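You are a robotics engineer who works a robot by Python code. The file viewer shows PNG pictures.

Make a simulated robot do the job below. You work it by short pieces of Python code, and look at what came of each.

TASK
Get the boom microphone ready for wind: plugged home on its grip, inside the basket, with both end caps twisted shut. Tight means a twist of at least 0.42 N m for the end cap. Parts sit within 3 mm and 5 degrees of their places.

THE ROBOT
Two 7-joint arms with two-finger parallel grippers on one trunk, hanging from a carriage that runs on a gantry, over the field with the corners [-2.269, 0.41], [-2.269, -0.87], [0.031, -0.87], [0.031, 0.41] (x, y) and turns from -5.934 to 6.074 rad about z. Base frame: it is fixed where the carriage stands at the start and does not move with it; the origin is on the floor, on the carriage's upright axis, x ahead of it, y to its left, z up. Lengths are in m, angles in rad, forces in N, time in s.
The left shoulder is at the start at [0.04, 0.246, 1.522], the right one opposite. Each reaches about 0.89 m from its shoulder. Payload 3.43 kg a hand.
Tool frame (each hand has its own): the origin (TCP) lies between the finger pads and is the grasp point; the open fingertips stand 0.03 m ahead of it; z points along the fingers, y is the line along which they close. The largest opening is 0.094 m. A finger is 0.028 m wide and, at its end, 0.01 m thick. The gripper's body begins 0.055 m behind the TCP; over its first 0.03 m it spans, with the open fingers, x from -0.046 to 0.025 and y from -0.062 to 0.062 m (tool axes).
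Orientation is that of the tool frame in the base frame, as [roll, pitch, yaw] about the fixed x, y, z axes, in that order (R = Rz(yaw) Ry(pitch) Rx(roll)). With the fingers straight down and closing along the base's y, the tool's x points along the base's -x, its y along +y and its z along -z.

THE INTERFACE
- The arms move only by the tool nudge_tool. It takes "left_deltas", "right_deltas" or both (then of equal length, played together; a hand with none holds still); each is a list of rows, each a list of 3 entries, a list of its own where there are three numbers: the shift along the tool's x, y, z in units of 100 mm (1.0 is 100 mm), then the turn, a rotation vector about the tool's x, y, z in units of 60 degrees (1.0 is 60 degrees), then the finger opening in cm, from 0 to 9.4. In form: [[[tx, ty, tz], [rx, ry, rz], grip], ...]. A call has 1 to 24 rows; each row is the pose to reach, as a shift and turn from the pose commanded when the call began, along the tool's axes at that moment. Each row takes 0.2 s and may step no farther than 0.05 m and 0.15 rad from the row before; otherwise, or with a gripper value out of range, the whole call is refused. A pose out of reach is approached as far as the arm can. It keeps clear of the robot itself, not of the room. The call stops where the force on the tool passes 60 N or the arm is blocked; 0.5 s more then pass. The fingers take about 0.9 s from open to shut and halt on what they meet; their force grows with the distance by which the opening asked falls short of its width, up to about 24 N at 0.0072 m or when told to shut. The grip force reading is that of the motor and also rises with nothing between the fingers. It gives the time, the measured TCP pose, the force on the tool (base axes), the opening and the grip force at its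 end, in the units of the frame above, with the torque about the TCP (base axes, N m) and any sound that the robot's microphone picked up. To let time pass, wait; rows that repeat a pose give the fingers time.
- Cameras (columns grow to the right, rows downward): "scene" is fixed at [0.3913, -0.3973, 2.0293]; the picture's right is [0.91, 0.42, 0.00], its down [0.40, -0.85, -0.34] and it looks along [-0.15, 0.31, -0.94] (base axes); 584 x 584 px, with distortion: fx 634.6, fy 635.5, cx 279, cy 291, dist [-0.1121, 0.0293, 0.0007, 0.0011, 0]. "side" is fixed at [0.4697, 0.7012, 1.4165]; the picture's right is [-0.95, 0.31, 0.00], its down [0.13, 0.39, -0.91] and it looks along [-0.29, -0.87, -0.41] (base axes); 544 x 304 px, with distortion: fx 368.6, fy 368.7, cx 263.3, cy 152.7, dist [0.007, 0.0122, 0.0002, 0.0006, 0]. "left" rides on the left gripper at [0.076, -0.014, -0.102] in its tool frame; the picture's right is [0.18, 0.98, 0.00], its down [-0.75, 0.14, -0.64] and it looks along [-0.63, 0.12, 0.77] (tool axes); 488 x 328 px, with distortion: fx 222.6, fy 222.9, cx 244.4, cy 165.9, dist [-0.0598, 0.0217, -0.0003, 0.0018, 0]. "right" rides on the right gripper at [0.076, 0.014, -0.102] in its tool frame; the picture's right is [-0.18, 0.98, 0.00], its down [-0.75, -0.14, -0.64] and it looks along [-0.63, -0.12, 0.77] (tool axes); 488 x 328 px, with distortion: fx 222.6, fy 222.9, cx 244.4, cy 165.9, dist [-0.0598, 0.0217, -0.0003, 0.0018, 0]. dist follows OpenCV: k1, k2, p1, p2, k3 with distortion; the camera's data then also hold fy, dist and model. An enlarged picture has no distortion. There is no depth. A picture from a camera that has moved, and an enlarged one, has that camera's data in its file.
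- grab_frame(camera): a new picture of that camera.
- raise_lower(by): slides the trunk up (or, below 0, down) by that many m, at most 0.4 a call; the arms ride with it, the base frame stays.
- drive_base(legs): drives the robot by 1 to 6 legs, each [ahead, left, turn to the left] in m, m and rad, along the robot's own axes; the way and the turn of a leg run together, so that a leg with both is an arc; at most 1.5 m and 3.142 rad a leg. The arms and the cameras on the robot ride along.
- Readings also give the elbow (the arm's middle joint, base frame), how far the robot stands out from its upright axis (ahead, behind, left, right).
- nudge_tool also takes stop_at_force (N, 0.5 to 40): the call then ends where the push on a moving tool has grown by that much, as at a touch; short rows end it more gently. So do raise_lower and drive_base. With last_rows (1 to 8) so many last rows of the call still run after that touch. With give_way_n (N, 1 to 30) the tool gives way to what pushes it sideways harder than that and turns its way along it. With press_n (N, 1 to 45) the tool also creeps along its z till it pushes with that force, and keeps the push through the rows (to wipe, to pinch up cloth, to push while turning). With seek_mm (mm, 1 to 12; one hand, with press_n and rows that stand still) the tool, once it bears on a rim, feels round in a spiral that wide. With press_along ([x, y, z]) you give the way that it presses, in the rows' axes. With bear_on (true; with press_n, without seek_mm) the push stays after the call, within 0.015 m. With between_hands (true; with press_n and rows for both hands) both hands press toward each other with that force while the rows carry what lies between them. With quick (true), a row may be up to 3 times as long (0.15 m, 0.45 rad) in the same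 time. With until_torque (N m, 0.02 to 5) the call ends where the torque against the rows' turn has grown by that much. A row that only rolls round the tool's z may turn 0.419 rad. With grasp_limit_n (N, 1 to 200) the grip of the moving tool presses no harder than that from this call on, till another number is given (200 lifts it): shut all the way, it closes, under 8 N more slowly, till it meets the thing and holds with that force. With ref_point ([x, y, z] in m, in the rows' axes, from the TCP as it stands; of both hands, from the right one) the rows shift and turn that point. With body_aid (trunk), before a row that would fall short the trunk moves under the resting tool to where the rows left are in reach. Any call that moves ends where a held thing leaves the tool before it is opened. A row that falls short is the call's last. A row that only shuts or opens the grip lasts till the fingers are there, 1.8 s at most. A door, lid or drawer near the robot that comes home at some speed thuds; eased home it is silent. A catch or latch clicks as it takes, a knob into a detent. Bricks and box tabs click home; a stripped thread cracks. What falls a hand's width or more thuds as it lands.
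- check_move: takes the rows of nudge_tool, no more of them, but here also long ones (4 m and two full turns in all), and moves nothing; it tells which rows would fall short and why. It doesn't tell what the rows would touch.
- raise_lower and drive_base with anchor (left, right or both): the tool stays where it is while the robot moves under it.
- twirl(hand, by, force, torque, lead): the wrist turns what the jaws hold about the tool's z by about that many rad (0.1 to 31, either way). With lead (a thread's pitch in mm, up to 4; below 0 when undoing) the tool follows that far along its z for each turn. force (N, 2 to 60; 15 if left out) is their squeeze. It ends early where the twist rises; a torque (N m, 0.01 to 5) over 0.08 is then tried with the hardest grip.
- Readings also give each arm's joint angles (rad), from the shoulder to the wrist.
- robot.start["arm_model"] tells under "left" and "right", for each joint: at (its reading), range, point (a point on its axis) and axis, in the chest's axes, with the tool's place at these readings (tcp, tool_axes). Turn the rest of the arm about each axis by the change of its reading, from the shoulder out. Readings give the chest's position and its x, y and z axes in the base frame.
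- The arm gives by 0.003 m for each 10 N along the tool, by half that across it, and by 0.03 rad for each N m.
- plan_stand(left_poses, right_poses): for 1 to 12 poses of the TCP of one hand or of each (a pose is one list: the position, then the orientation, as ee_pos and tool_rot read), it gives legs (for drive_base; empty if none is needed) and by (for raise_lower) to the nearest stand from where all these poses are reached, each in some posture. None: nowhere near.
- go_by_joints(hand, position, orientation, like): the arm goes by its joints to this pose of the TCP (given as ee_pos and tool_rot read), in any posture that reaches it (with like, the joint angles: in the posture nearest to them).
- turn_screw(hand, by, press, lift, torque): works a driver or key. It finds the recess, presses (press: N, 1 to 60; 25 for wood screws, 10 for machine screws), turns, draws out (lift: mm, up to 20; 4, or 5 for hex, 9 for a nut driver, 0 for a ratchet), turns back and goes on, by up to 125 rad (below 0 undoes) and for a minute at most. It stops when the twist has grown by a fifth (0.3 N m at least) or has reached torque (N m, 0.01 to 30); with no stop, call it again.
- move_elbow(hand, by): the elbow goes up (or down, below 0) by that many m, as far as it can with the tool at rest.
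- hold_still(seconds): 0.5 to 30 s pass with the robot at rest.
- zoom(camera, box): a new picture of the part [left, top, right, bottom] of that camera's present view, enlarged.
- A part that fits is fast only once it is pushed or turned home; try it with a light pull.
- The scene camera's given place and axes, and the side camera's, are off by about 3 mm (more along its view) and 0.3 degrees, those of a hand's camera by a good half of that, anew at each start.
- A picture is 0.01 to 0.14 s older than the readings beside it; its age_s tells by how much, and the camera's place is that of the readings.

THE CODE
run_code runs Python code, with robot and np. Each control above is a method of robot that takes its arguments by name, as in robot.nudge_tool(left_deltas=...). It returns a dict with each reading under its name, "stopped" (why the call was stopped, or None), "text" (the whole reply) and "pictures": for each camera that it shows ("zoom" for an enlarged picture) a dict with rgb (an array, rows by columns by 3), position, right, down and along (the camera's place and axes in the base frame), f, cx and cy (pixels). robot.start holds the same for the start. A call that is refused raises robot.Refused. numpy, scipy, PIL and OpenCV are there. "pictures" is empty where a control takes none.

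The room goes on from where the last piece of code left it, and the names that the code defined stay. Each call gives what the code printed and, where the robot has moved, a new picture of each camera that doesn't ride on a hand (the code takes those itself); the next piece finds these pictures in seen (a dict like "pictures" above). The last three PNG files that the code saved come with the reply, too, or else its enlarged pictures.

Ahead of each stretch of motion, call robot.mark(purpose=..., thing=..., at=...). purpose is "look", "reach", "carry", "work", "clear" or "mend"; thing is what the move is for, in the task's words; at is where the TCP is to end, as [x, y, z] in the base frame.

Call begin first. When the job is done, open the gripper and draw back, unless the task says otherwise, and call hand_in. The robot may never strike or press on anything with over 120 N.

Request:
begin()

```text
The code runs in /workdir/runs/start0.
t: 0.0
left_ee_pos: [0.3912, -0.0295, 1.3124]
left_tool_rot: [3.142, -0.001, -3.14]
left_ft_force: [-0.7, -1.1, 0.4]
left_torque: [0.01, 0.01, -0.06]
left_finger_gap: 0.0941
left_finger_force: 0.1
left_joint angles: [2.178, 0.037, -2.04, 1.887, -0.967, 0.447, -2.869]
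left_elbow: [0.3259, 0.229, 1.7036]
right_ee_pos: [0.3304, -0.4616, 1.2098]
right_tool_rot: [3.139, 0.001, 3.141]
right_ft_force: [-1.0, -1.0, 0.3]
right_torque: [0.0, -0.01, -0.02]
right_finger_gap: 0.0938
right_finger_force: 0.1
right_joint angles: [-0.309, 1.805, -0.019, 2.117, -1.169, 0.023, 2.155]
right_elbow: [0.0936, -0.5759, 1.5875]
trunk travel left (down, up): [-0.675, 0.106]
robot x, y, heading: [0.0011, 0.0018, -0.002]
stands out: [0.44, 0.094, 0.316, 0.654]
chest position: [0.0004, -0.0009, 1.5228]
chest axes: [[1.0, 0.0, 0.0], [0.0, 1.0, 0.0], [0.0, 0.0, 1.0]]
at 0 s; pictures: scene, side
```

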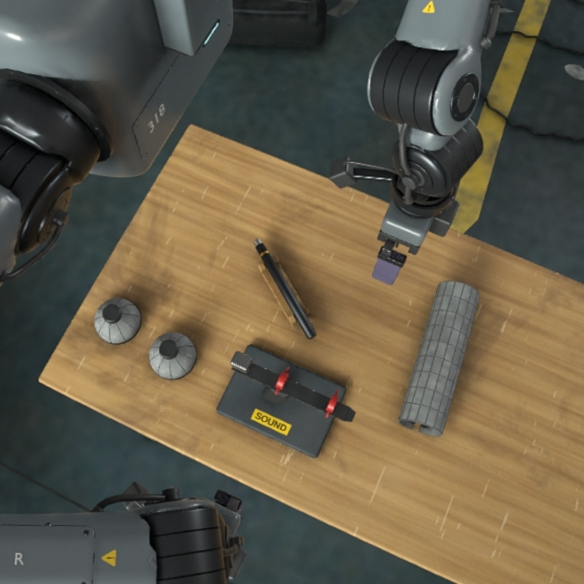

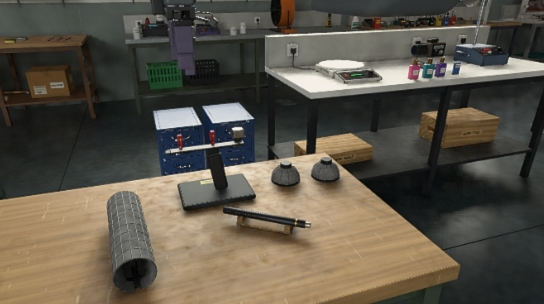

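```python
from PIL import Image
import cv2
def save(p,name):
    Image.fromarray(np.asarray(p['rgb']).astype(np.uint8)).save(name)
Z={}
def zm(cam,box,name):
    r=robot.zoom(camera=cam,box=box)
    p=r['pictures']['zoom']; Z[name]=p
    save(p,name+'.png'); return p
p=zm('scene',[205,325,365,485],'s_grip')
print({k:(v if k!='rgb' else v.shape) for k,v in p.items()})
zm('side',[155,110,275,220],'d_grip')
zm('side',[205,185,325,255],'d_mic')
print(robot.start.keys())
print(robot.start['arm_model'])
for c in robot.start['pictures']: print(c,{k:(v if k!='rgb' else v.shape) for k,v in robot.start['pictures'][c].items()})
```

```text
{'position': array([ 0.3913, -0.3973,  2.0293]), 'right': array([0.9065, 0.4221, 0.    ]), 'down': array([ 0.3964, -0.8513, -0.3438]), 'along': array([-0.1451,  0.3117, -0.939 ]), 'f': 2288.3, 'cx': 270.3, 'cy': -122.7, 'age_s': 0.027, 'rgb': (584, 584, 3)}
dict_keys(['stopped', 'text', 't', 'left_ee_pos', 'left_tool_rot', 'left_ft_force', 'left_torque', 'left_finger_gap', 'left_finger_force', 'left_joint angles', 'left_elbow', 'right_ee_pos', 'right_tool_rot', 'right_ft_force', 'right_torque', 'right_finger_gap', 'right_finger_force', 'right_joint angles', 'right_elbow', 'trunk travel left (down, up)', 'robot x, y, heading', 'stands out', 'chest position', 'chest axes', 'pictures', 'arm_model'])
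{'left': {'at': [2.17765, 0.03595, -2.03942, 1.886, -0.96726, 0.4475, -2.86932], 'range': [[-1.15192, 2.96706], [-0.40143, 2.56563], [-2.56563, 2.56563], [0.03491, 2.51327], [-1.46608, 1.46608], [-2.00713, 2.00713], [-3.00197, 3.00197]], 'point': [[0.04, 0.1732, 0.0], [0.04, 0.2462, 0.0], [0.1234, 0.2498, 0.0579], [0.327, 0.2305, 0.1821], [0.3585, -0.0202, 0.0506], [0.3911, -0.0292, -0.0198], [0.3911, -0.0292, -0.0748]], 'axis': [[0.0, -1.0, 0.0], [-0.5702, 0.0, 0.8215], [-0.8209, -0.0359, -0.5699], [0.4954, 0.4514, -0.7421], [-0.8685, 0.2423, -0.4324], [0.2685, 0.9633, 0.0004], [0.0002, -0.0005, 1.0]], 'slides': [False, False, False, False, False, False, False], 'tcp': [0.3911, -0.0291, -0.2098], 'tool_axes': [[-1.0, -0.0004, 0.0002], [-0.0004, 1.0, 0.0005], [-0.0002, 0.0005, -1.0]]}, 'right': {'at': [-0.30875, 1.80537, -0.01937, 2.11691, -1.16989, 0.02199, 2.15566], 'range': [[-1.15192, 2.96706], [-0.40143, 2.56563], [-2.56563, 2.56563], [0.03491, 2.51327], [-1.46608, 1.46608], [-2.00713, 2.00713], [-3.00197, 3.00197]], 'point': [[0.04, -0.1732, 0.0], [0.04, -0.2462, 0.0], [0.0472, -0.345, 0.0225], [0.0935, -0.5758, 0.065], [0.3294, -0.46, -0.0447], [0.3304, -0.4615, -0.1229], [0.3304, -0.4615, -0.1779]], 'axis': [[0.0, -1.0, 0.0], [-0.9527, 0.0, 0.3039], [0.0706, -0.9726, 0.2214], [0.314, 0.2324, 0.9205], [0.5521, -0.8335, 0.0221], [0.8337, 0.5522, 0.0001], [0.0001, 0.0, -1.0]], 'slides': [False, False, False, False, False, False, False], 'tcp': [0.3304, -0.4615, -0.3129], 'tool_axes': [[-1.0, -0.0001, -0.0001], [-0.0001, 1.0, 0.0], [0.0001, 0.0, -1.0]]}}
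scene {'position': array([ 0.3913, -0.3973,  2.0293]), 'right': array([0.9065, 0.4221, 0.    ]), 'down': array([ 0.3964, -0.8513, -0.3438]), 'along': array([-0.1451,  0.3117, -0.939 ]), 'f': 634.6, 'cx': 279.0, 'cy': 291.0, 'fy': 635.5, 'dist': array([-0.1121,  0.0293,  0.0007,  0.0011,  0.    ]), 'model': 'radial', 'age_s': 0.027, 'rgb': (584, 584, 3)}
right {'position': array([ 0.2548, -0.449 ,  1.3114]), 'right': array([ 0.1851,  0.9827, -0.0011]), 'down': array([ 0.7533, -0.1412,  0.6424]), 'along': array([ 0.6311, -0.1197, -0.7663]), 'f': 222.6, 'cx': 244.4, 'cy': 165.9, 'fy': 222.9, 'dist': array([-0.0598,  0.0217, -0.0003,  0.0018,  0.    ]), 'model': 'radial', 'age_s': 0.042, 'rgb': (328, 488, 3)}
left {'position': array([ 0.3131, -0.0431,  1.4153]), 'right': array([-1.840e-01,  9.829e-01,  2.000e-04]), 'down': array([0.7542, 0.141 , 0.6413]), 'along': array([ 0.6303,  0.1182, -0.7673]), 'f': 222.6, 'cx': 244.4, 'cy': 165.9, 'fy': 222.9, 'dist': array([-0.0598,  0.0217, -0.0003,  0.0018,  0.    ]), 'model': 'radial', 'age_s': 0.036, 'rgb': (328, 488, 3)}
side {'position': array([0.4697, 0.7012, 1.4165]), 'right': array([-0.9496,  0.3134,  0.    ]), 'down': array([ 0.1284,  0.3892, -0.9122]), 'along': array([-0.2858, -0.8662, -0.4098]), 'f': 368.6, 'cx': 263.3, 'cy': 152.7, 'fy': 368.7, 'dist': array([0.007 , 0.0122, 0.0002, 0.0006, 0.    ]), 'model': 'radial', 'age_s': 0.04, 'rgb': (304, 544, 3)}
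at 0 s; pictures: s_grip.png, d_grip.png, d_mic.png
```

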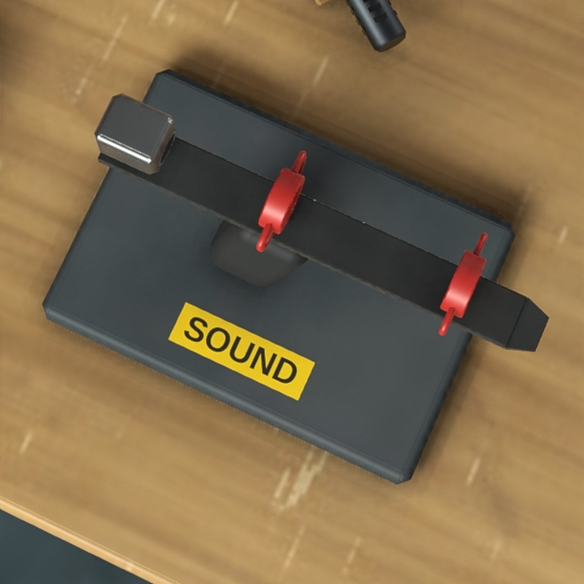

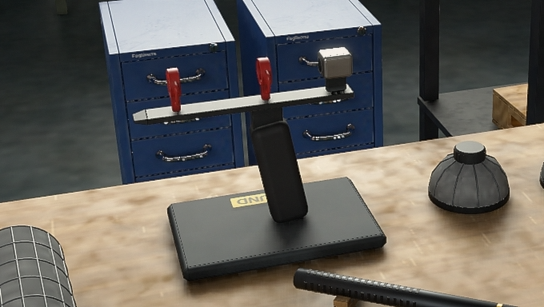

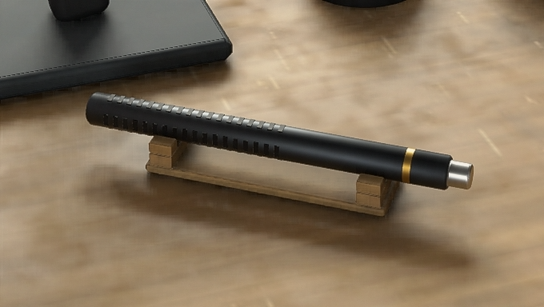

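```python
zm('scene',[360,270,530,440],'s_basket')
zm('side',[65,180,205,300],'d_basket')
zm('scene',[85,280,205,400],'s_caps')
```

```text
at 0 s; pictures: s_basket.png, d_basket.png, s_caps.png
```

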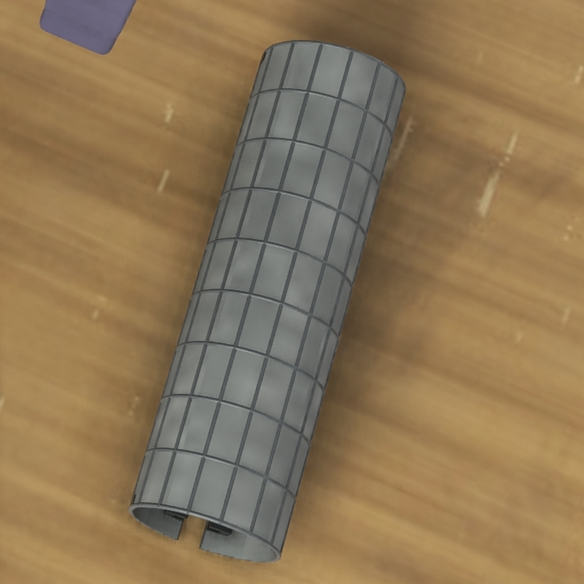

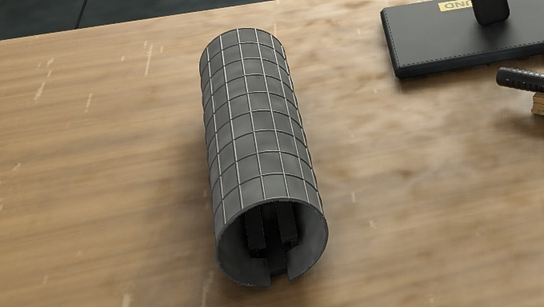

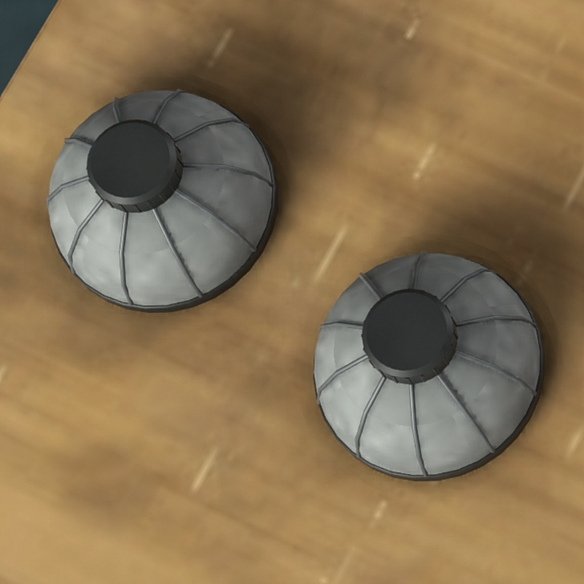

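```python
zm('side',[260,145,350,196],'d_caps')
zm('scene',[230,230,345,345],'s_mic')
zm('side',[160,115,250,166],'d_rail')
```

```text
at 0 s; pictures: d_caps.png, s_mic.png, d_rail.png
```

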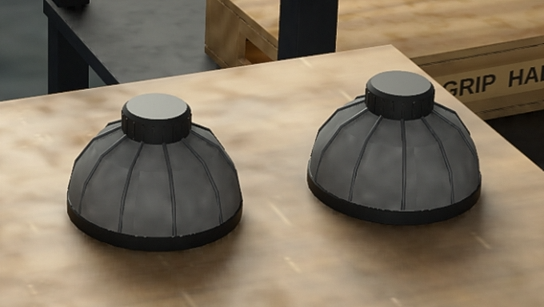

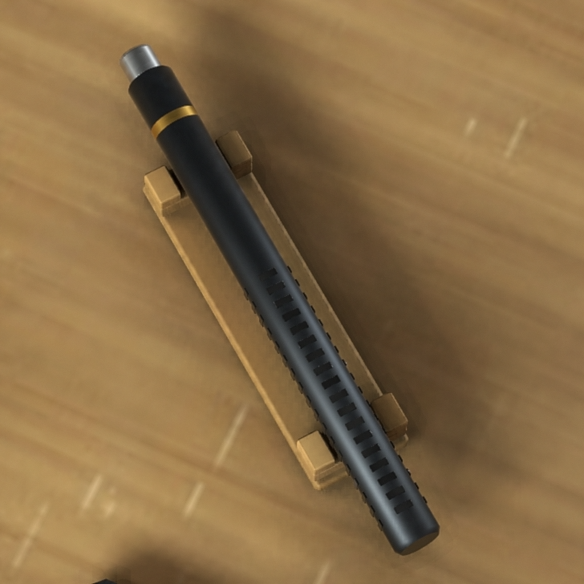

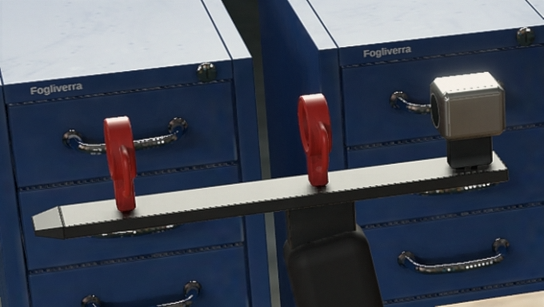

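```python
for c in ['left','right']:
    p=robot.grab_frame(camera=c)['pictures'][c]; Z[c+'0']=p
    Image.fromarray(p['rgb']).resize((976,656),Image.LANCZOS).save(c+'0.png')
```

```text
at 0 s; pictures: left0.png, right0.png
```

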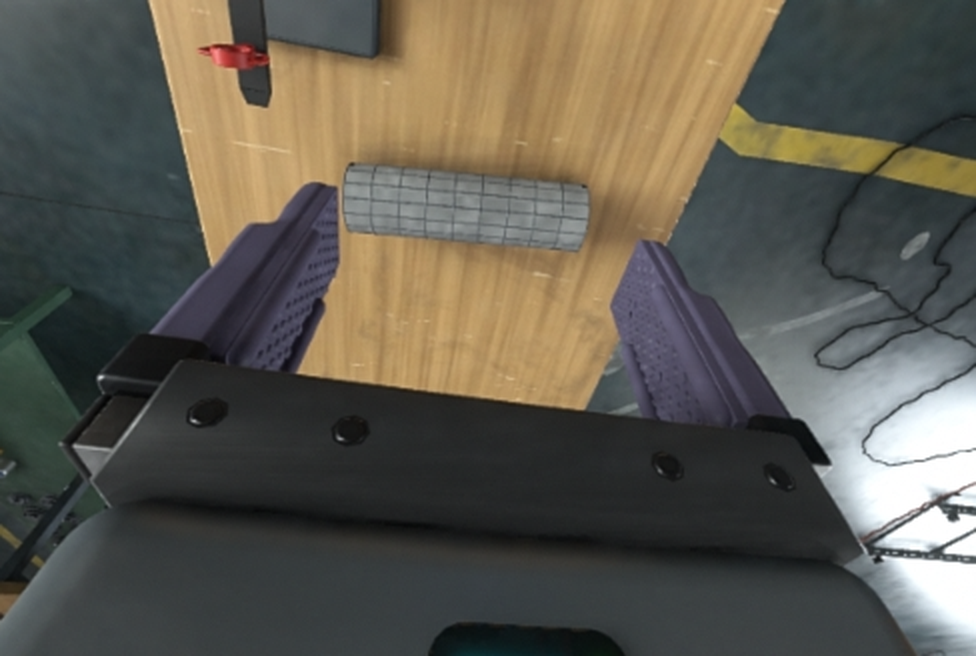

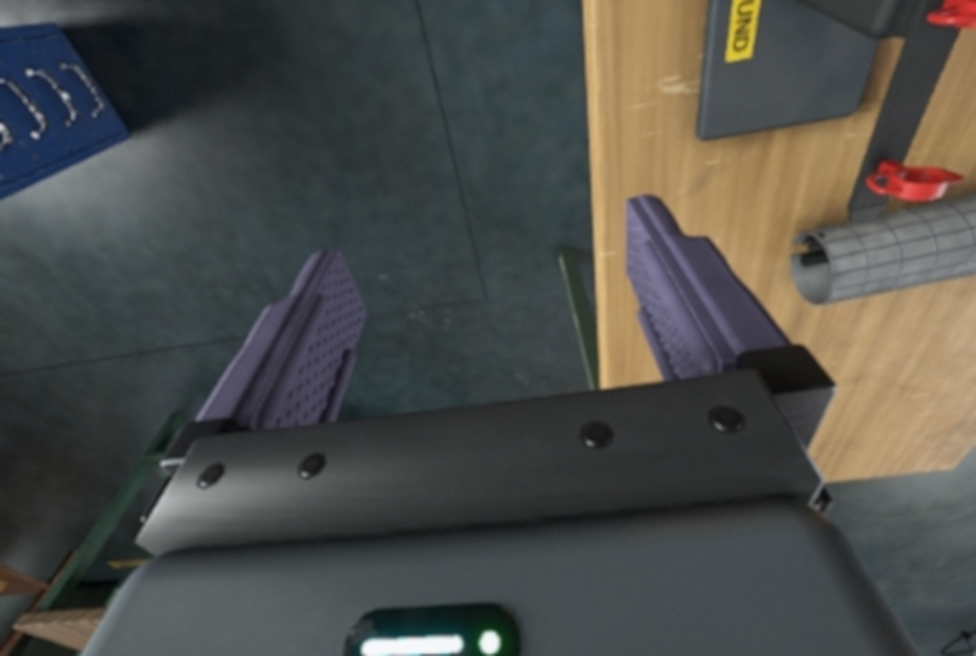

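```python
zm('right',[385,65,488,168],'r_basket')
zm('left',[160,55,310,155],'l_basket')
zm('left',[85,0,165,60],'l_rail')
```

```text
at 0 s; pictures: r_basket.png, l_basket.png, l_rail.png
```

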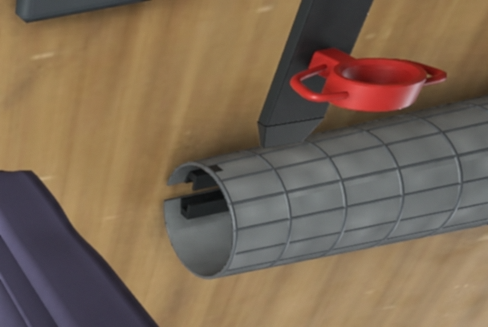

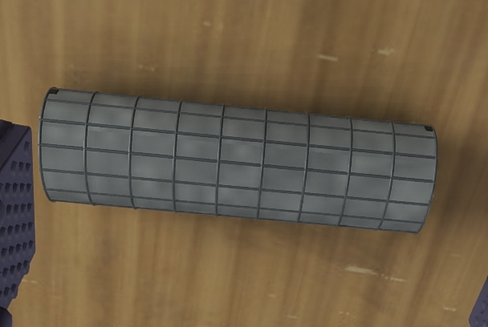

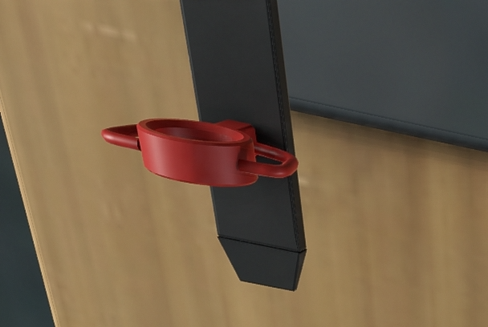

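```python
p=zm('side',[95,245,175,300],'d_mouth')
a=p['rgb'].astype(float)/255
Image.fromarray((np.clip(a*1.6,0,1)**0.55*255).astype(np.uint8)).resize((a.shape[1]*2,a.shape[0]*2),Image.LANCZOS).save('d_mouth_b.png')
p=zm('scene',[390,390,455,455],'s_mouth')
p=zm('scene',[425,270,490,335],'s_mouth2')
```

```text
at 0 s; pictures: d_mouth_b.png, s_mouth.png, s_mouth2.png
```

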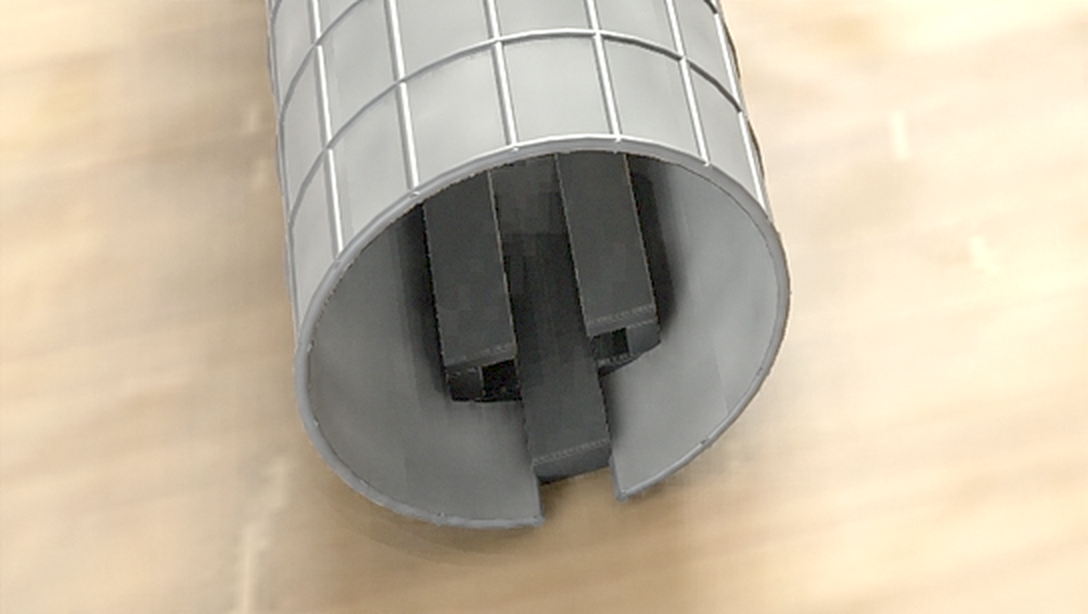

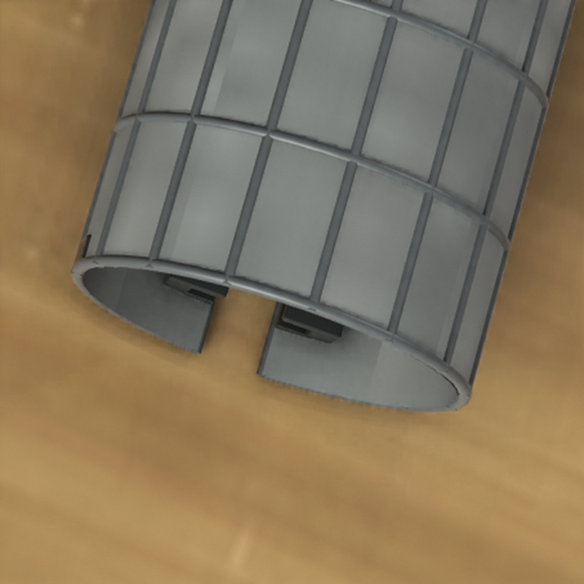

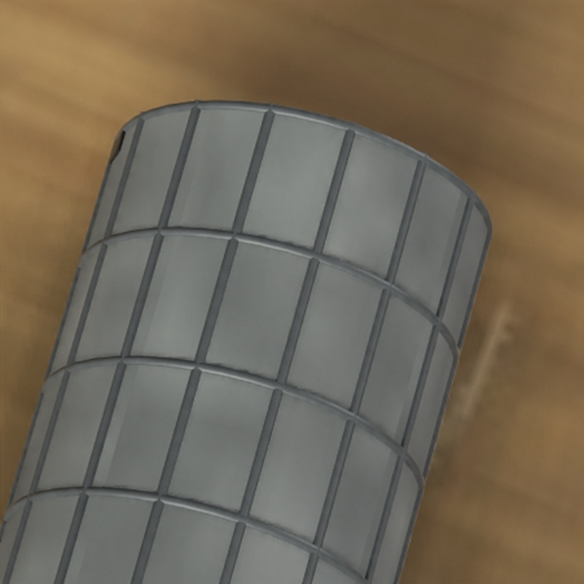

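```python
from scipy.spatial.transform import Rotation as Rot
from scipy.optimize import least_squares
np.set_printoptions(precision=4,suppress=True,linewidth=160)
def camR(p):
    M=np.array([p['right'],p['down'],p['along']],float)
    U,S,Vt=np.linalg.svd(M); return U@Vt
def ray(p,u,v):
    if 'dist' in p and p['dist'] is not None:
        K=np.array([[p['f'],0,p['cx']],[0,p.get('fy',p['f']),p['cy']],[0,0,1]])
        x,y=cv2.undistortPoints(np.array([[[u,v]]],float),K,np.array(p['dist'],float))[0,0]
    else:
        x,y=(u-p['cx'])/p['f'],(v-p['cy'])/p['f']
    d=camR(p).T@np.array([x,y,1.0]); return np.array(p['position'],float),d/np.linalg.norm(d)
def proj(p,X):
    X=np.atleast_2d(X); c=(X-np.array(p['position']))@camR(p).T
    x=c[:,0]/c[:,2]; y=c[:,1]/c[:,2]
    if 'dist' in p and p['dist'] is not None:
        k1,k2,p1,p2,k3=p['dist']; r2=x*x+y*y; g=1+k1*r2+k2*r2*r2+k3*r2**3
        x,y=x*g+2*p1*x*y+p2*(r2+2*x*x), y*g+p1*(r2+2*y*y)+2*p2*x*y
    return np.c_[p['f']*x+p['cx'],p.get('fy',p['f'])*y+p['cy']]
def tri(*obs):
    A=np.zeros((3,3));b=np.zeros(3);rs=[]
    for n,u,v in obs:
        o,d=ray(Z[n] if isinstance(n,str) else n,u,v); M=np.eye(3)-np.outer(d,d);A+=M;b+=M@o;rs.append((o,M))
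    X=np.linalg.solve(A,b); return X,[round(float(np.linalg.norm(M@(X-o))*1000),1) for o,M in rs]
def onz(n,u,v,z):
    o,d=ray(Z[n] if isinstance(n,str) else n,u,v); return o+d*(z-o[2])/d[2]
print('cap A top',tri(('s_caps',131,163),('d_caps',400,83)))
print('cap B top',tri(('s_caps',408,333),('d_caps',156,106)))
print('rail tip top +y',tri(('s_grip',549,318),('d_rail',35,230),('l_rail',296,289)))
print('rail tip top -y',tri(('s_grip',535,351),('d_rail',33,217),('l_rail',241,281)))
print('rail sh top +y',tri(('s_grip',529,298),('d_rail',64,226),('l_rail',305,251)))
print('rail sh top -y',tri(('s_grip',505,348),('d_rail',59,207),('l_rail',218,237)))
print('ring1 top',tri(('s_grip',463,283),('d_rail',117,120),('l_rail',190,164)))
print('ring2 top',tri(('s_grip',281,199),('d_rail',312,97)))
print('socket top',tri(('s_grip',132,127),('d_rail',466,82)))
print('mic plug end',tri(('s_mic',133,52),('d_mic',471,176)))
print('mic front end',tri(('s_mic',417,541),('d_mic',90,108)))
print('base corner',tri(('s_grip',515,228),('d_grip',185,272)))
print('slot corner',tri(('s_mouth',202,352),('r_basket',166,183)))
print('slot corner',tri(('s_mouth',259,374),('r_basket',164,203)))
Z['scene0']=robot.start['pictures']['scene'];Z['side0']=robot.start['pictures']['side']
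print('table corner',tri(('scene0',39,379),('side0',325,153)))
print('table corner',tri(('scene0',190,124),('side0',460,264)))
```

```text
cap A top (array([-0.0335, -0.2047,  0.9397]), [2.3, 2.3])
cap B top (array([ 0.0933, -0.2186,  0.9394]), [2.4, 2.4])
rail tip top +y (array([ 0.4336, -0.2015,  1.0264]), [2.9, 3.8, 4.2])
rail tip top -y (array([ 0.4336, -0.2174,  1.0264]), [3.2, 3.5, 4.3])
rail sh top +y (array([ 0.4218, -0.1971,  1.0282]), [2.5, 3.5, 4.1])
rail sh top -y (array([ 0.4217, -0.2218,  1.0277]), [3.2, 3.8, 4.1])
ring1 top (array([ 0.3941, -0.2098,  1.0682]), [1.8, 3.6, 2.4])
ring2 top (array([ 0.3109, -0.209 ,  1.069 ]), [2.4, 2.4])
socket top (array([ 0.2405, -0.2078,  1.0686]), [3.3, 3.3])
mic plug end (array([0.1359, 0.0511, 0.9063]), [2.7, 2.7])
mic front end (array([ 0.314 , -0.0798,  0.9047]), [3.5, 3.5])
base corner (array([ 0.4079, -0.1383,  0.8938]), [2.2, 2.2])
slot corner (array([ 0.5474, -0.158 ,  0.8757]), [5.0, 5.0])
slot corner (array([ 0.559 , -0.1594,  0.8829]), [5.7, 5.7])
table corner (array([-0.1162, -0.3646,  0.8794]), [3.3, 3.3])
table corner (array([-0.1184,  0.2469,  0.8841]), [2.3, 2.3])
at 0 s; pictures: none, as the robot has not moved
```

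```python
def Rzx(z,x):
    z=np.array(z,float);z/=np.linalg.norm(z);x=np.array(x,float);x-=z*(x@z);x/=np.linalg.norm(x)
    return np.c_[x,np.cross(z,x),z]
def pose(p,R): return list(map(float,p))+list(map(float,Rot.from_matrix(R).as_euler('xyz')))
for name,p,z in [('front',[0.545,-0.209,1.055],[-1,0,0]),('rear',[0.15,-0.209,1.055],[1,0,0])]:
  for hand in ['left','right']:
    for xs in [[0,0,1],[0,1,0],[0,-1,0]]:
        try:
            r=robot.plan_stand(**{hand+'_poses':[pose(p,Rzx(z,xs))]})
            print(name,hand,xs,r['text'] if r else r)
        except Exception as e: print(name,hand,xs,'ERR',e)
```

```text
solution.py:74: UserWarning: Gimbal lock detected. Setting third angle to zero since it is not possible to uniquely determine all angles.
front left [0, 0, 1] legs: [[0.0314, -0.075, 0.0], [0.0, 0.0, -1.047]]
by: -0.3
front left [0, 1, 0] legs: [[0.0314, -0.075, 0.0], [0.0, 0.0, -1.047]]
by: -0.3
front left [0, -1, 0] legs: [[0.0314, -0.075, 0.0], [0.0, 0.0, -1.047]]
by: -0.3
front right [0, 0, 1] legs: [[0.0314, 0.0, 0.0], [0.0, 0.0, 1.047]]
by: -0.2
front right [0, 1, 0] legs: [[0.0314, 0.0, 0.0], [0.0, 0.0, 1.047]]
by: -0.2
front right [0, -1, 0] legs: [[0.0314, 0.0, 0.0], [0.0, 0.0, 1.047]]
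by: -0.2
rear left [0, 0, 1] legs: [[0.0, -0.15, 0.0]]
by: 0.0
rear left [0, 1, 0] legs: [[0.0, -0.15, 0.0]]
by: 0.0
rear left [0, -1, 0] legs: [[0.0, -0.15, 0.0]]
by: 0.0
rear right [0, 0, 1] legs: []
by: 0.0
rear right [0, 1, 0] legs: []
by: 0.0
rear right [0, -1, 0] legs: []
by: 0.0
at 0 s; pictures: scene, side
```

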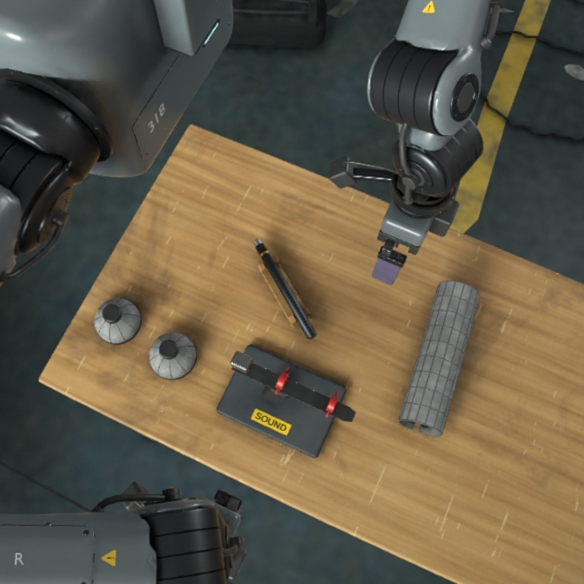

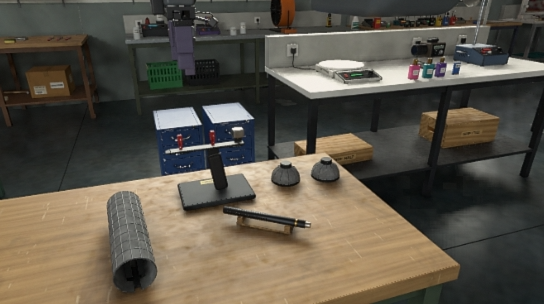

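```python
import time,warnings; warnings.filterwarnings('ignore')
def zq(cam,box,name):
    p=robot.zoom(camera=cam,box=box)['pictures']['zoom']; p['cam']=cam; Z[name]=p; return p
def rect(p,x0,x1,y0,y1,res=0.001,z=0.88):
    xs=np.arange(x0,x1,res);ys=np.arange(y1,y0,-res)
    X,Y=np.meshgrid(xs,ys);P=np.c_[X.ravel(),Y.ravel(),np.full(X.size,z)]
    uv=proj(p,P).astype(np.float32).reshape(*X.shape,2)
    return cv2.remap(np.ascontiguousarray(p['rgb']),uv[...,0],uv[...,1],cv2.INTER_LINEAR)
zq('scene',[130,120,584,574],'s_all');zq('side',[0,100,365,304],'d_all');zq('left',[60,0,370,208],'l_all');zq('right',[280,0,488,140],'r_all')
ims=[rect(Z[n],0.0,0.8,-0.38,0.26,0.00125) for n in ['s_all','d_all','l_all','r_all']]
Image.fromarray(np.vstack([np.hstack(ims[:2]),np.hstack(ims[2:])])).save('rect.png')
```

```text
at 0 s; pictures: rect.png
```

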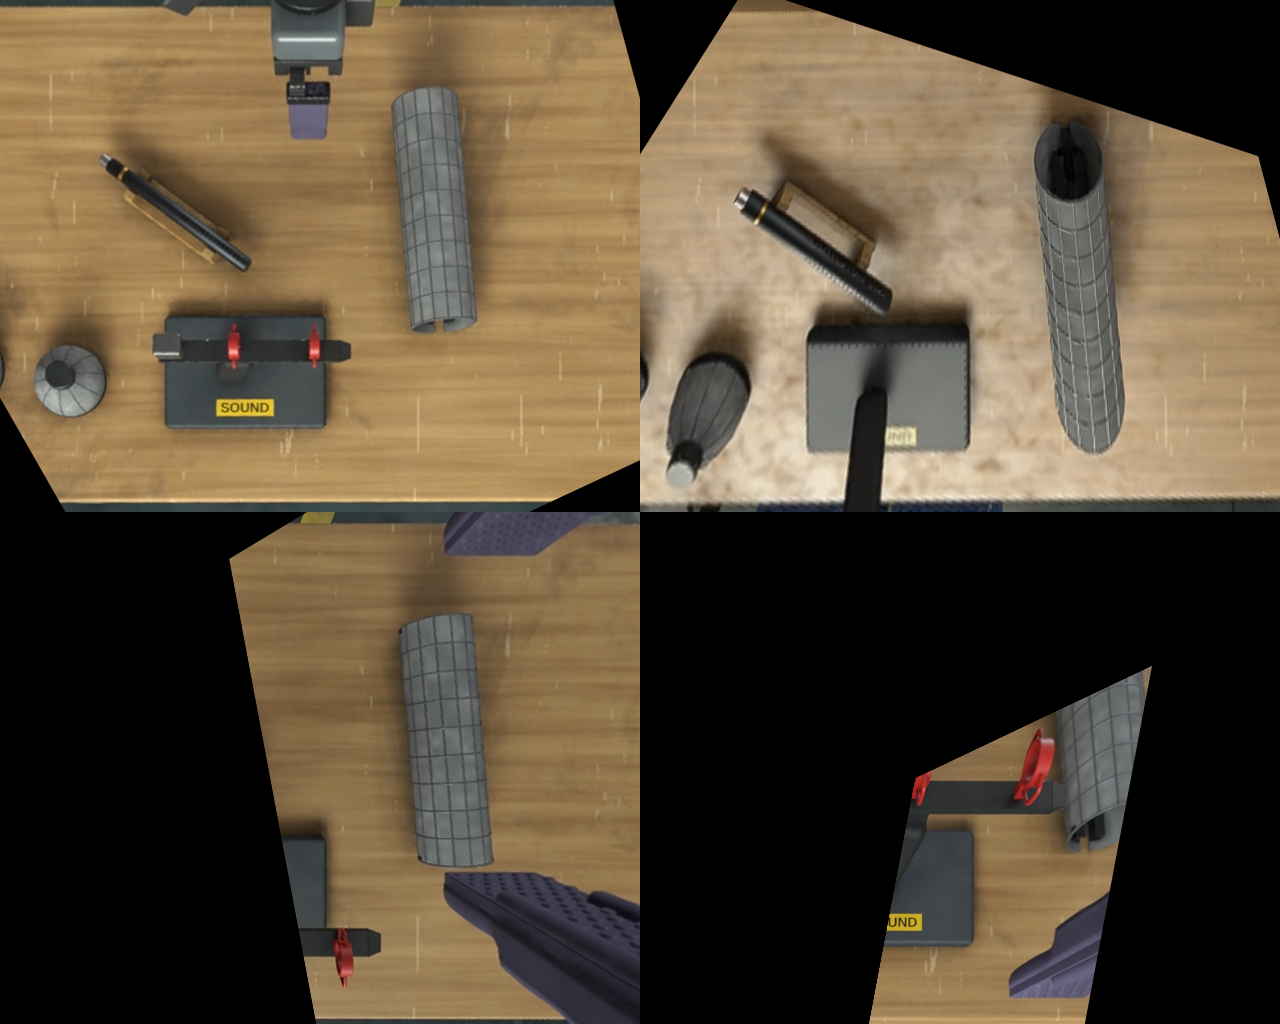

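```python
SIZE={'scene':(584,584),'side':(544,304),'left':(488,328),'right':(488,328)}
def zat(cam,X,name,mag=6,view=None):
    # zoom centred on world point X
    full=robot.grab_frame(camera=cam)['pictures'][cam]
    u,v=proj(full,X)[0];W,H=SIZE[cam];w,h=W/mag/2,H/mag/2
    u=min(max(u,w),W-w);v=min(max(v,h),H-h)
    p=zq(cam,[int(round(u-w)),int(round(v-h)),int(round(u+w)),int(round(v+h))],name)
    p['view']=view or cam
    return p
def show(name,out=None,scale=2,gamma=1.0,crop=None,marks=None,lines=None,grid=True):
    p=Z[name] if isinstance(name,str) else name
    a=(np.clip(p['rgb']/255.,0,1)**gamma*255).astype(np.uint8)
    x0,y0,x1,y1=crop or (0,0,a.shape[1],a.shape[0])
    a=cv2.resize(a[y0:y1,x0:x1],None,fx=scale,fy=scale,interpolation=cv2.INTER_CUBIC)
    f=lambda u,v:(int(round(((u-x0+0.5)*scale-0.5)*16)),int(round(((v-y0+0.5)*scale-0.5)*16)))
    if grid:
        st=50 if scale<3 else 20
        for u in range((x0//st+1)*st,x1,st):
            q=int((u-x0+0.5)*scale);cv2.line(a,(q,0),(q,8),(255,255,0),1);cv2.putText(a,str(u),(q-12,20),0,0.4,(255,255,0),1)
        for v in range((y0//st+1)*st,y1,st):
            q=int((v-y0+0.5)*scale);cv2.line(a,(0,q),(8,q),(255,255,0),1);cv2.putText(a,str(v),(10,q+4),0,0.4,(255,255,0),1)
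    if marks is not None:
        for u,v in marks: cv2.circle(a,f(u,v),32,(0,255,0),1,cv2.LINE_AA,4)
    if lines is not None:
        for L in lines:
            pts=np.array([f(u,v) for u,v in L],np.int32);cv2.polylines(a,[pts],False,(0,255,0),1,cv2.LINE_AA,4)
    if out: Image.fromarray(a).save(out)
    return a
zat('scene',[0.40,-0.209,1.04],'s_tip');zat('side',[0.40,-0.209,1.04],'d_tip');zat('right',[0.41,-0.209,1.04],'r_tip',view='right0')
show('s_tip','a.png',2,0.7,crop=(100,150,500,450));show('d_tip','b.png',3,0.7,crop=(150,50,450,250));show('r_tip','c.png',2,0.7)
```

```text
at 0 s; pictures: a.png, b.png, c.png
```

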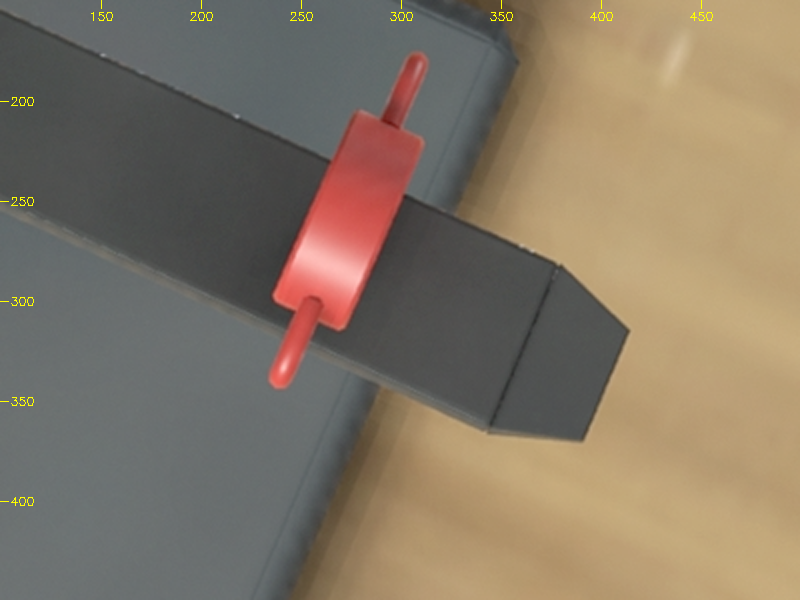

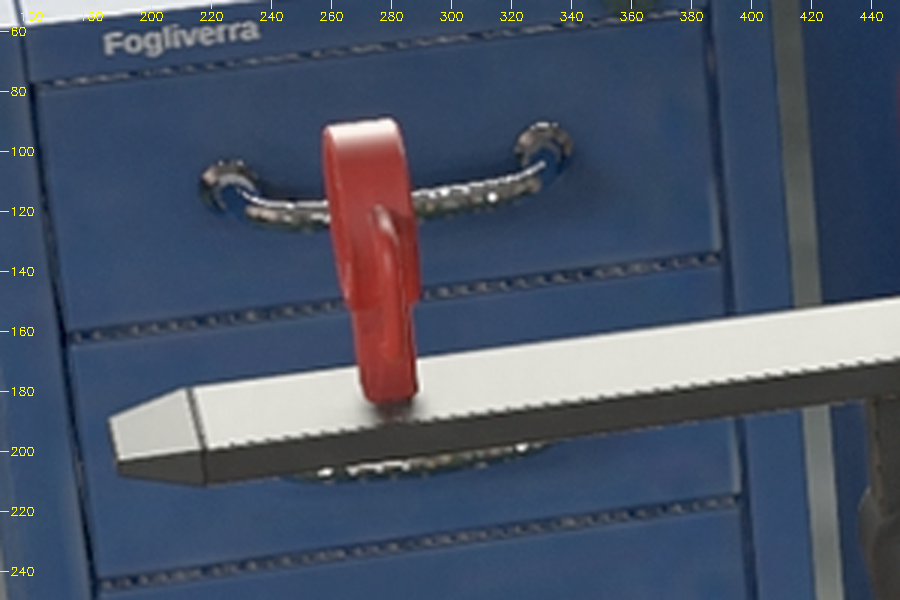

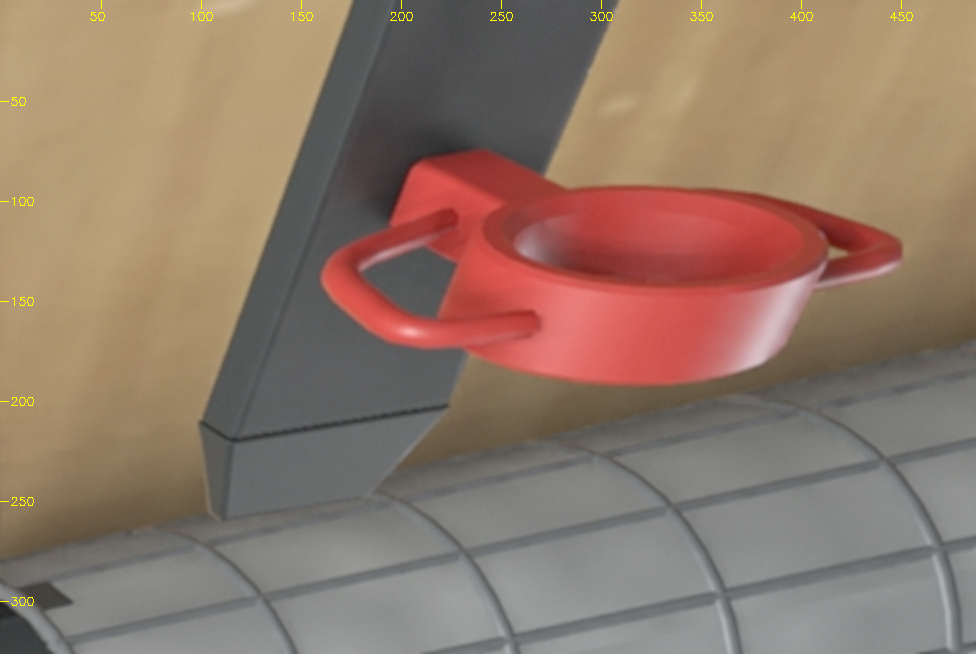

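```python
for n,c in [('s_','scene'),('d_','side'),('l_','left'),('r_','right')]:
    for k in Z:
        if k.startswith(n): Z[k]['cam']=c; Z[k].setdefault('view',c if c in('scene','side') else c+'0')
Z['scene0'].update(cam='scene',view='scene');Z['side0'].update(cam='side',view='side')
Z['left0'].update(cam='left',view='left0');Z['right0'].update(cam='right',view='right0')
def hp(a,s=6):
    g=a.astype(np.float32)[...,2]; g=np.log(g+10)
    return cv2.GaussianBlur(g,(0,0),1.2)-cv2.GaussianBlur(g,(0,0),s)
def match(pa,pb,x,y,z=0.88,half=0.025,srch=0.014,res=0.0005):
    A=rect(pa,x-half,x+half-1e-6,y-half+1e-6,y+half,res,z);B=rect(pb,x-half-srch,x+half+srch-1e-6,y-half-srch+1e-6,y+half+srch,res,z)
    def wood(I):
        I=I.astype(float);return ((I[...,0]>I[...,2]*1.12)&(I[...,0]>70)&(I[...,1]>I[...,0]*0.6)).mean()
    if wood(A)<0.995 or wood(B)<0.98: return None
    S=cv2.matchTemplate(hp(B),hp(A),cv2.TM_CCOEFF_NORMED)
    _,m,_,(i,j)=cv2.minMaxLoc(S)
    if not(0<i<S.shape[1]-1 and 0<j<S.shape[0]-1): return None
    cx=2*S[j,i]-S[j,i-1]-S[j,i+1];cy=2*S[j,i]-S[j-1,i]-S[j+1,i]
    di=(S[j,i+1]-S[j,i-1])/2/cx;dj=(S[j+1,i]-S[j-1,i])/2/cy
    n=srch/res
    return m,min(cx,cy),(i+di-n)*res,-(j+dj-n)*res
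OBS=[] # (point, picture, u, v, sigma_m)
TABLE=set()
spots=[(x,y) for x in np.arange(-0.05,0.95,0.06) for y in np.arange(-0.32,0.22,0.06)]
def inside(p,X,m=5):
    c=camR(p)@(np.array(X)-p['position'])
    if c[2]<0.02: return False
    u,v=proj(p,X)[0];H,W=p['rgb'].shape[:2];return m<u<W-m and m<v<H-m
for (x,y) in spots:
    X=[x,y,0.88]
    if not inside(Z['scene0'],X,20): continue
    key='t%.2f_%.2f'%(x,y)
    ps=zat('scene',X,'s_'+key,mag=5);got=False
    for cam,full in [('side','side0'),('left','left0'),('right','right0')]:
        if not inside(Z[full],X,10): continue
        nm=cam[0]+'x_'+key
        pb=zat(cam,X,nm,mag=4,view=Z[full]['view'])
        r=match(ps,pb,x,y)
        if r and r[0]>(0.6 if cam!='side' else 0.4) and r[1]>0.01:
            print(cam,key,np.round(r[:2],2),np.round(np.array(r[2:])*1000,1))
            OBS.append((key,nm,*proj(pb,[x+r[2],y+r[3],0.88])[0],0.0005));got=True
        else: del Z[nm]
    if got: OBS.append((key,'s_'+key,*proj(ps,X)[0],0.0003));TABLE.add(key)
```

```text
side t-0.05_-0.08 [0.58 0.03] [ 4.4 -5.7]
side t-0.05_-0.02 [0.69 0.02] [ 4.3 -5.3]
side t-0.05_0.04 [0.9  0.05] [ 4.  -5.7]
side t-0.05_0.10 [0.89 0.06] [ 3.8 -5.9]
side t-0.05_0.16 [0.92 0.05] [ 3.5 -6.1]
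side t-0.05_0.22 [0.94 0.06] [ 3.5 -6.2]
side t0.01_-0.08 [0.8  0.05] [ 4.7 -5.2]
side t0.01_0.10 [0.91 0.05] [ 3.9 -5.7]
side t0.01_0.16 [0.87 0.01] [ 3.9 -5.8]
side t0.07_-0.08 [0.44 0.02] [ 4.8 -4.4]
side t0.07_-0.02 [0.77 0.02] [ 4.5 -4.8]
side t0.07_0.04 [0.9  0.04] [ 4.3 -5. ]
side t0.07_0.10 [0.89 0.04] [ 4.1 -5.3]
side t0.07_0.16 [0.96 0.02] [ 3.9 -5.3]
side t0.13_0.16 [0.6  0.02] [ 4.2 -5.1]
side t0.19_0.16 [0.72 0.01] [ 4.1 -4.6]
side t0.25_0.10 [0.48 0.04] [ 4.4 -4.3]
side t0.25_0.16 [0.72 0.01] [ 4.2 -4.5]
right t0.37_-0.32 [0.97 0.04] [ 5.2 -8.5]
left t0.37_0.04 [0.85 0.02] [-0.7 -6.2]
left t0.43_-0.08 [0.77 0.03] [-1.  -6.8]
left t0.43_-0.02 [0.85 0.02] [-0.8 -6.4]
left t0.43_0.04 [0.87 0.02] [-0.4 -6.2]
left t0.49_-0.20 [0.88 0.02] [-0.9 -7.8]
right t0.49_-0.20 [0.9  0.02] [ 5.2 -9.1]
left t0.55_-0.32 [0.88 0.02] [-0.7 -8.9]
side t0.67_-0.32 [0.8  0.04] [4.6 1. ]
side t0.67_-0.26 [0.95 0.02] [4.5 0.5]
side t0.67_-0.20 [0.59 0.02] [4.6 0.1]
side t0.67_-0.14 [0.74 0.02] [ 4.  -0.1]
left t0.67_-0.14 [0.89 0.03] [ 0.5 -7.9]
side t0.67_-0.08 [0.79 0.01] [ 4.2 -0.7]
left t0.67_-0.08 [0.94 0.01] [ 0.7 -7.6]
side t0.67_-0.02 [0.84 0.01] [ 4.3 -1.1]
side t0.67_0.04 [0.91 0.04] [ 4.1 -1.4]
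left t0.67_0.04 [0.95 0.04] [ 1. -7.]
left t0.67_0.10 [0.9  0.07] [ 1.2 -6.7]
left t0.67_0.16 [0.92 0.02] [ 1.2 -6.5]
side t0.73_-0.32 [0.89 0.05] [4.3 1.4]
side t0.73_-0.26 [0.95 0.02] [4.2 0.9]
side t0.73_-0.20 [0.89 0.06] [4.3 0.6]
side t0.73_-0.14 [0.84 0.03] [4.2 0.3]
left t0.73_-0.14 [0.89 0.03] [ 1.  -8.3]
side t0.73_-0.08 [0.91 0.07] [ 3.9 -0.1]
left t0.73_-0.08 [0.92 0.06] [ 1.2 -7.8]
side t0.73_-0.02 [0.92 0.03] [ 3.9 -0.7]
left t0.73_-0.02 [0.94 0.03] [ 1.1 -7.5]
right t0.73_-0.02 [0.8  0.02] [  4.9 -10.3]
left t0.73_0.04 [0.92 0.01] [ 1.4 -7.1]
left t0.73_0.10 [0.89 0.02] [ 1.5 -7.1]
left t0.73_0.16 [0.84 0.02] [ 1.4 -6.7]
side t0.79_-0.26 [0.91 0.02] [3.9 1.4]
side t0.79_-0.20 [0.9  0.02] [3.9 0.9]
left t0.79_-0.14 [0.92 0.02] [ 1.4 -8.5]
left t0.79_-0.08 [0.93 0.07] [ 1.3 -8.1]
left t0.79_-0.02 [0.96 0.05] [ 1.5 -7.6]
left t0.85_-0.20 [0.93 0.02] [ 1.9 -9. ]
at 0 s; pictures: 823_zoom.png, 825_zoom.png, 827_zoom.png
```

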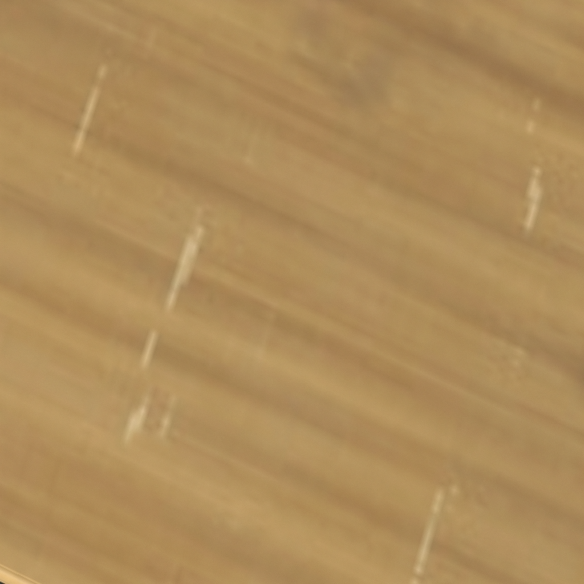

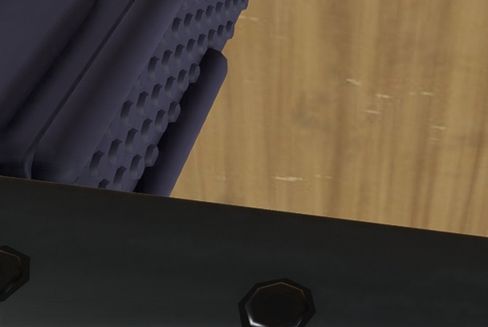

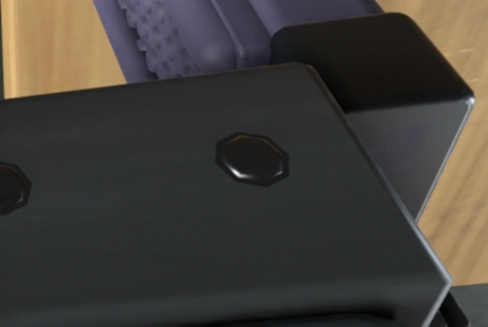

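```python
for pt,lst in {'tipP':[('s_tip',414.7,315.2),('d_tip',188.7,203.3),('l_rail',296,290)],
 'tipM':[('s_tip',391.2,369.7),('d_tip',185.7,189.7),('r_tip',112.2,259.7),('l_rail',241,281)],
 'shP':[('s_tip',379.7,282.2),('d_tip',217.3,200),('r_tip',223.7,202.2),('l_rail',305,251)],
 'shM':[('s_tip',345.2,363.7),('d_tip',212.7,179),('r_tip',116.2,219.7),('l_rail',218,237)]}.items():
    for n,u,v in lst: OBS.append((pt,n,u,v,0.0003))
CAL={c:np.zeros(6) for c in SIZE}; VCAL={}
def corr(p,cal=None,vcal=None):
    if isinstance(p,str): p=Z[p]
    cal=CAL if cal is None else cal; vcal=VCAL if vcal is None else vcal
    d=cal[p['cam']].copy()
    if p.get('view') in vcal: d=d+vcal[p['view']]
    R=camR(p); q=dict(p)
    q['position']=np.array(p['position'])+R.T@d[:3]
    R2=Rot.from_rotvec(d[3:]).as_matrix()@R
    q['right'],q['down'],q['along']=R2
    return q
PTS={};ZT=0.88
def solveBA(extra=None):
    global ZT
    views=sorted({Z[o[1]]['view'] for o in OBS if Z[o[1]]['cam'] in('left','right')})
    cams=list(SIZE)
    pre=[]
    for pt,n,u,v,s in OBS:
        p=Z[n];o,d=ray(p,u,v);R=camR(p);pre.append((pt,p['cam'],p['view'],o,R,R@d,s))
    names=sorted({o[0] for o in OBS}); idx=np.array([names.index(o[0]) for o in OBS])
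    O=np.array([q[3] for q in pre]);RR=np.array([q[4] for q in pre]);DC=np.array([q[5] for q in pre]);S=np.array([q[6] for q in pre])
    ci=np.array([cams.index(q[1]) for q in pre]);vi=np.array([views.index(q[2])+1 if q[2] in views else 0 for q in pre])
    tab=np.array([n in TABLE for n in names])
    sig=np.r_[np.tile([.003,.003,.004,.005,.005,.005],2),np.tile([.0017,.0017,.002,.003,.003,.003],2),np.tile([.0004]*3+[.0012]*3,len(views))]
    def res(x,out=False):
        c=x[:24].reshape(4,6);v=np.vstack([np.zeros(6),x[24:-1].reshape(-1,6)]);zt=x[-1]
        d=c[ci]+v[vi]
        o=O+np.einsum('nji,nj->ni',RR,d[:,:3])
        dd=np.einsum('nji,nj->ni',RR,Rot.from_rotvec(d[:,3:]).inv().apply(DC))
        M=(np.eye(3)-dd[:,:,None]*dd[:,None,:]);W=M/S[:,None,None]**2
        A=np.zeros((len(names),3,3));b=np.zeros((len(names),3))
        np.add.at(A,idx,W);np.add.at(b,idx,np.einsum('nij,nj->ni',W,o))
        A[tab,2,2]+=1e10;b[tab,2]+=1e10*zt
        X=np.linalg.solve(A,b[...,None])[...,0]
        r=np.einsum('nij,nj->ni',M,X[idx]-o)
        if out: return X,r
        r=r/S[:,None]; nr=np.linalg.norm(r,axis=1,keepdims=True); r=r/np.sqrt(np.maximum(1,nr/2))
        return np.r_[r.ravel(),x[:-1]/sig]
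    s=least_squares(res,np.r_[np.zeros(len(sig)),0.88],x_scale=0.001)
    x=s.x
    for i,c in enumerate(cams): CAL[c]=x[6*i:6*i+6]
    for i,v in enumerate(views): VCAL[v]=x[24+6*i:30+6*i]
    ZT=x[-1];X,r=res(x,True)
    for n,P in zip(names,X): PTS[n]=P
    sd=np.sqrt(np.diag(np.linalg.inv(s.jac.T@s.jac)))
    print('ZT',round(ZT,4),'+-',round(sd[-1],4),'rms mm',np.sqrt((r**2).sum(1).mean())*1000,'max',np.linalg.norm(r,axis=1).max()*1000)
    for i,c in enumerate(cams): print(c,np.round(CAL[c]*1000,1),'+-',np.round(sd[6*i:6*i+6]*1000,1))
    for v in views: print(v,np.round(VCAL[v]*1000,1))
    for n in names:
        if n not in TABLE: print(n,PTS[n])
solveBA()
save(Z['s_tip'],'a.png')
```

```text
ZT 0.8805 +- 0.0021 rms mm 0.1476828286017434 max 0.895438630429067
scene [-1.7  0.2 -3.   4.3 -1.6 -0.6] +- [1.6 1.6 2.4 1.3 1.2 1.6]
side [ 0.9 -0.3  0.6 -1.4 -1.  -4.1] +- [1.9 1.8 2.7 1.  1.7 0.8]
left [-1.3  1.5  3.5  0.7 -3.4  1. ] +- [1.3 1.2 1.3 1.5 1.8 1.8]
right [ 0.8 -1.6 -2.7 -0.1 -2.4 -0.1] +- [1.4 1.3 1.4 1.9 1.9 2.1]
left0 [-0.1  0.1  0.1  0.1 -0.5  0.2]
right0 [ 0.  -0.1 -0.1 -0.  -0.4 -0. ]
shM [ 0.4231 -0.2234  1.0285]
shP [ 0.4231 -0.1992  1.0279]
tipM [ 0.4351 -0.2194  1.0267]
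tipP [ 0.435  -0.2033  1.0267]
at 0 s; pictures: a.png
```

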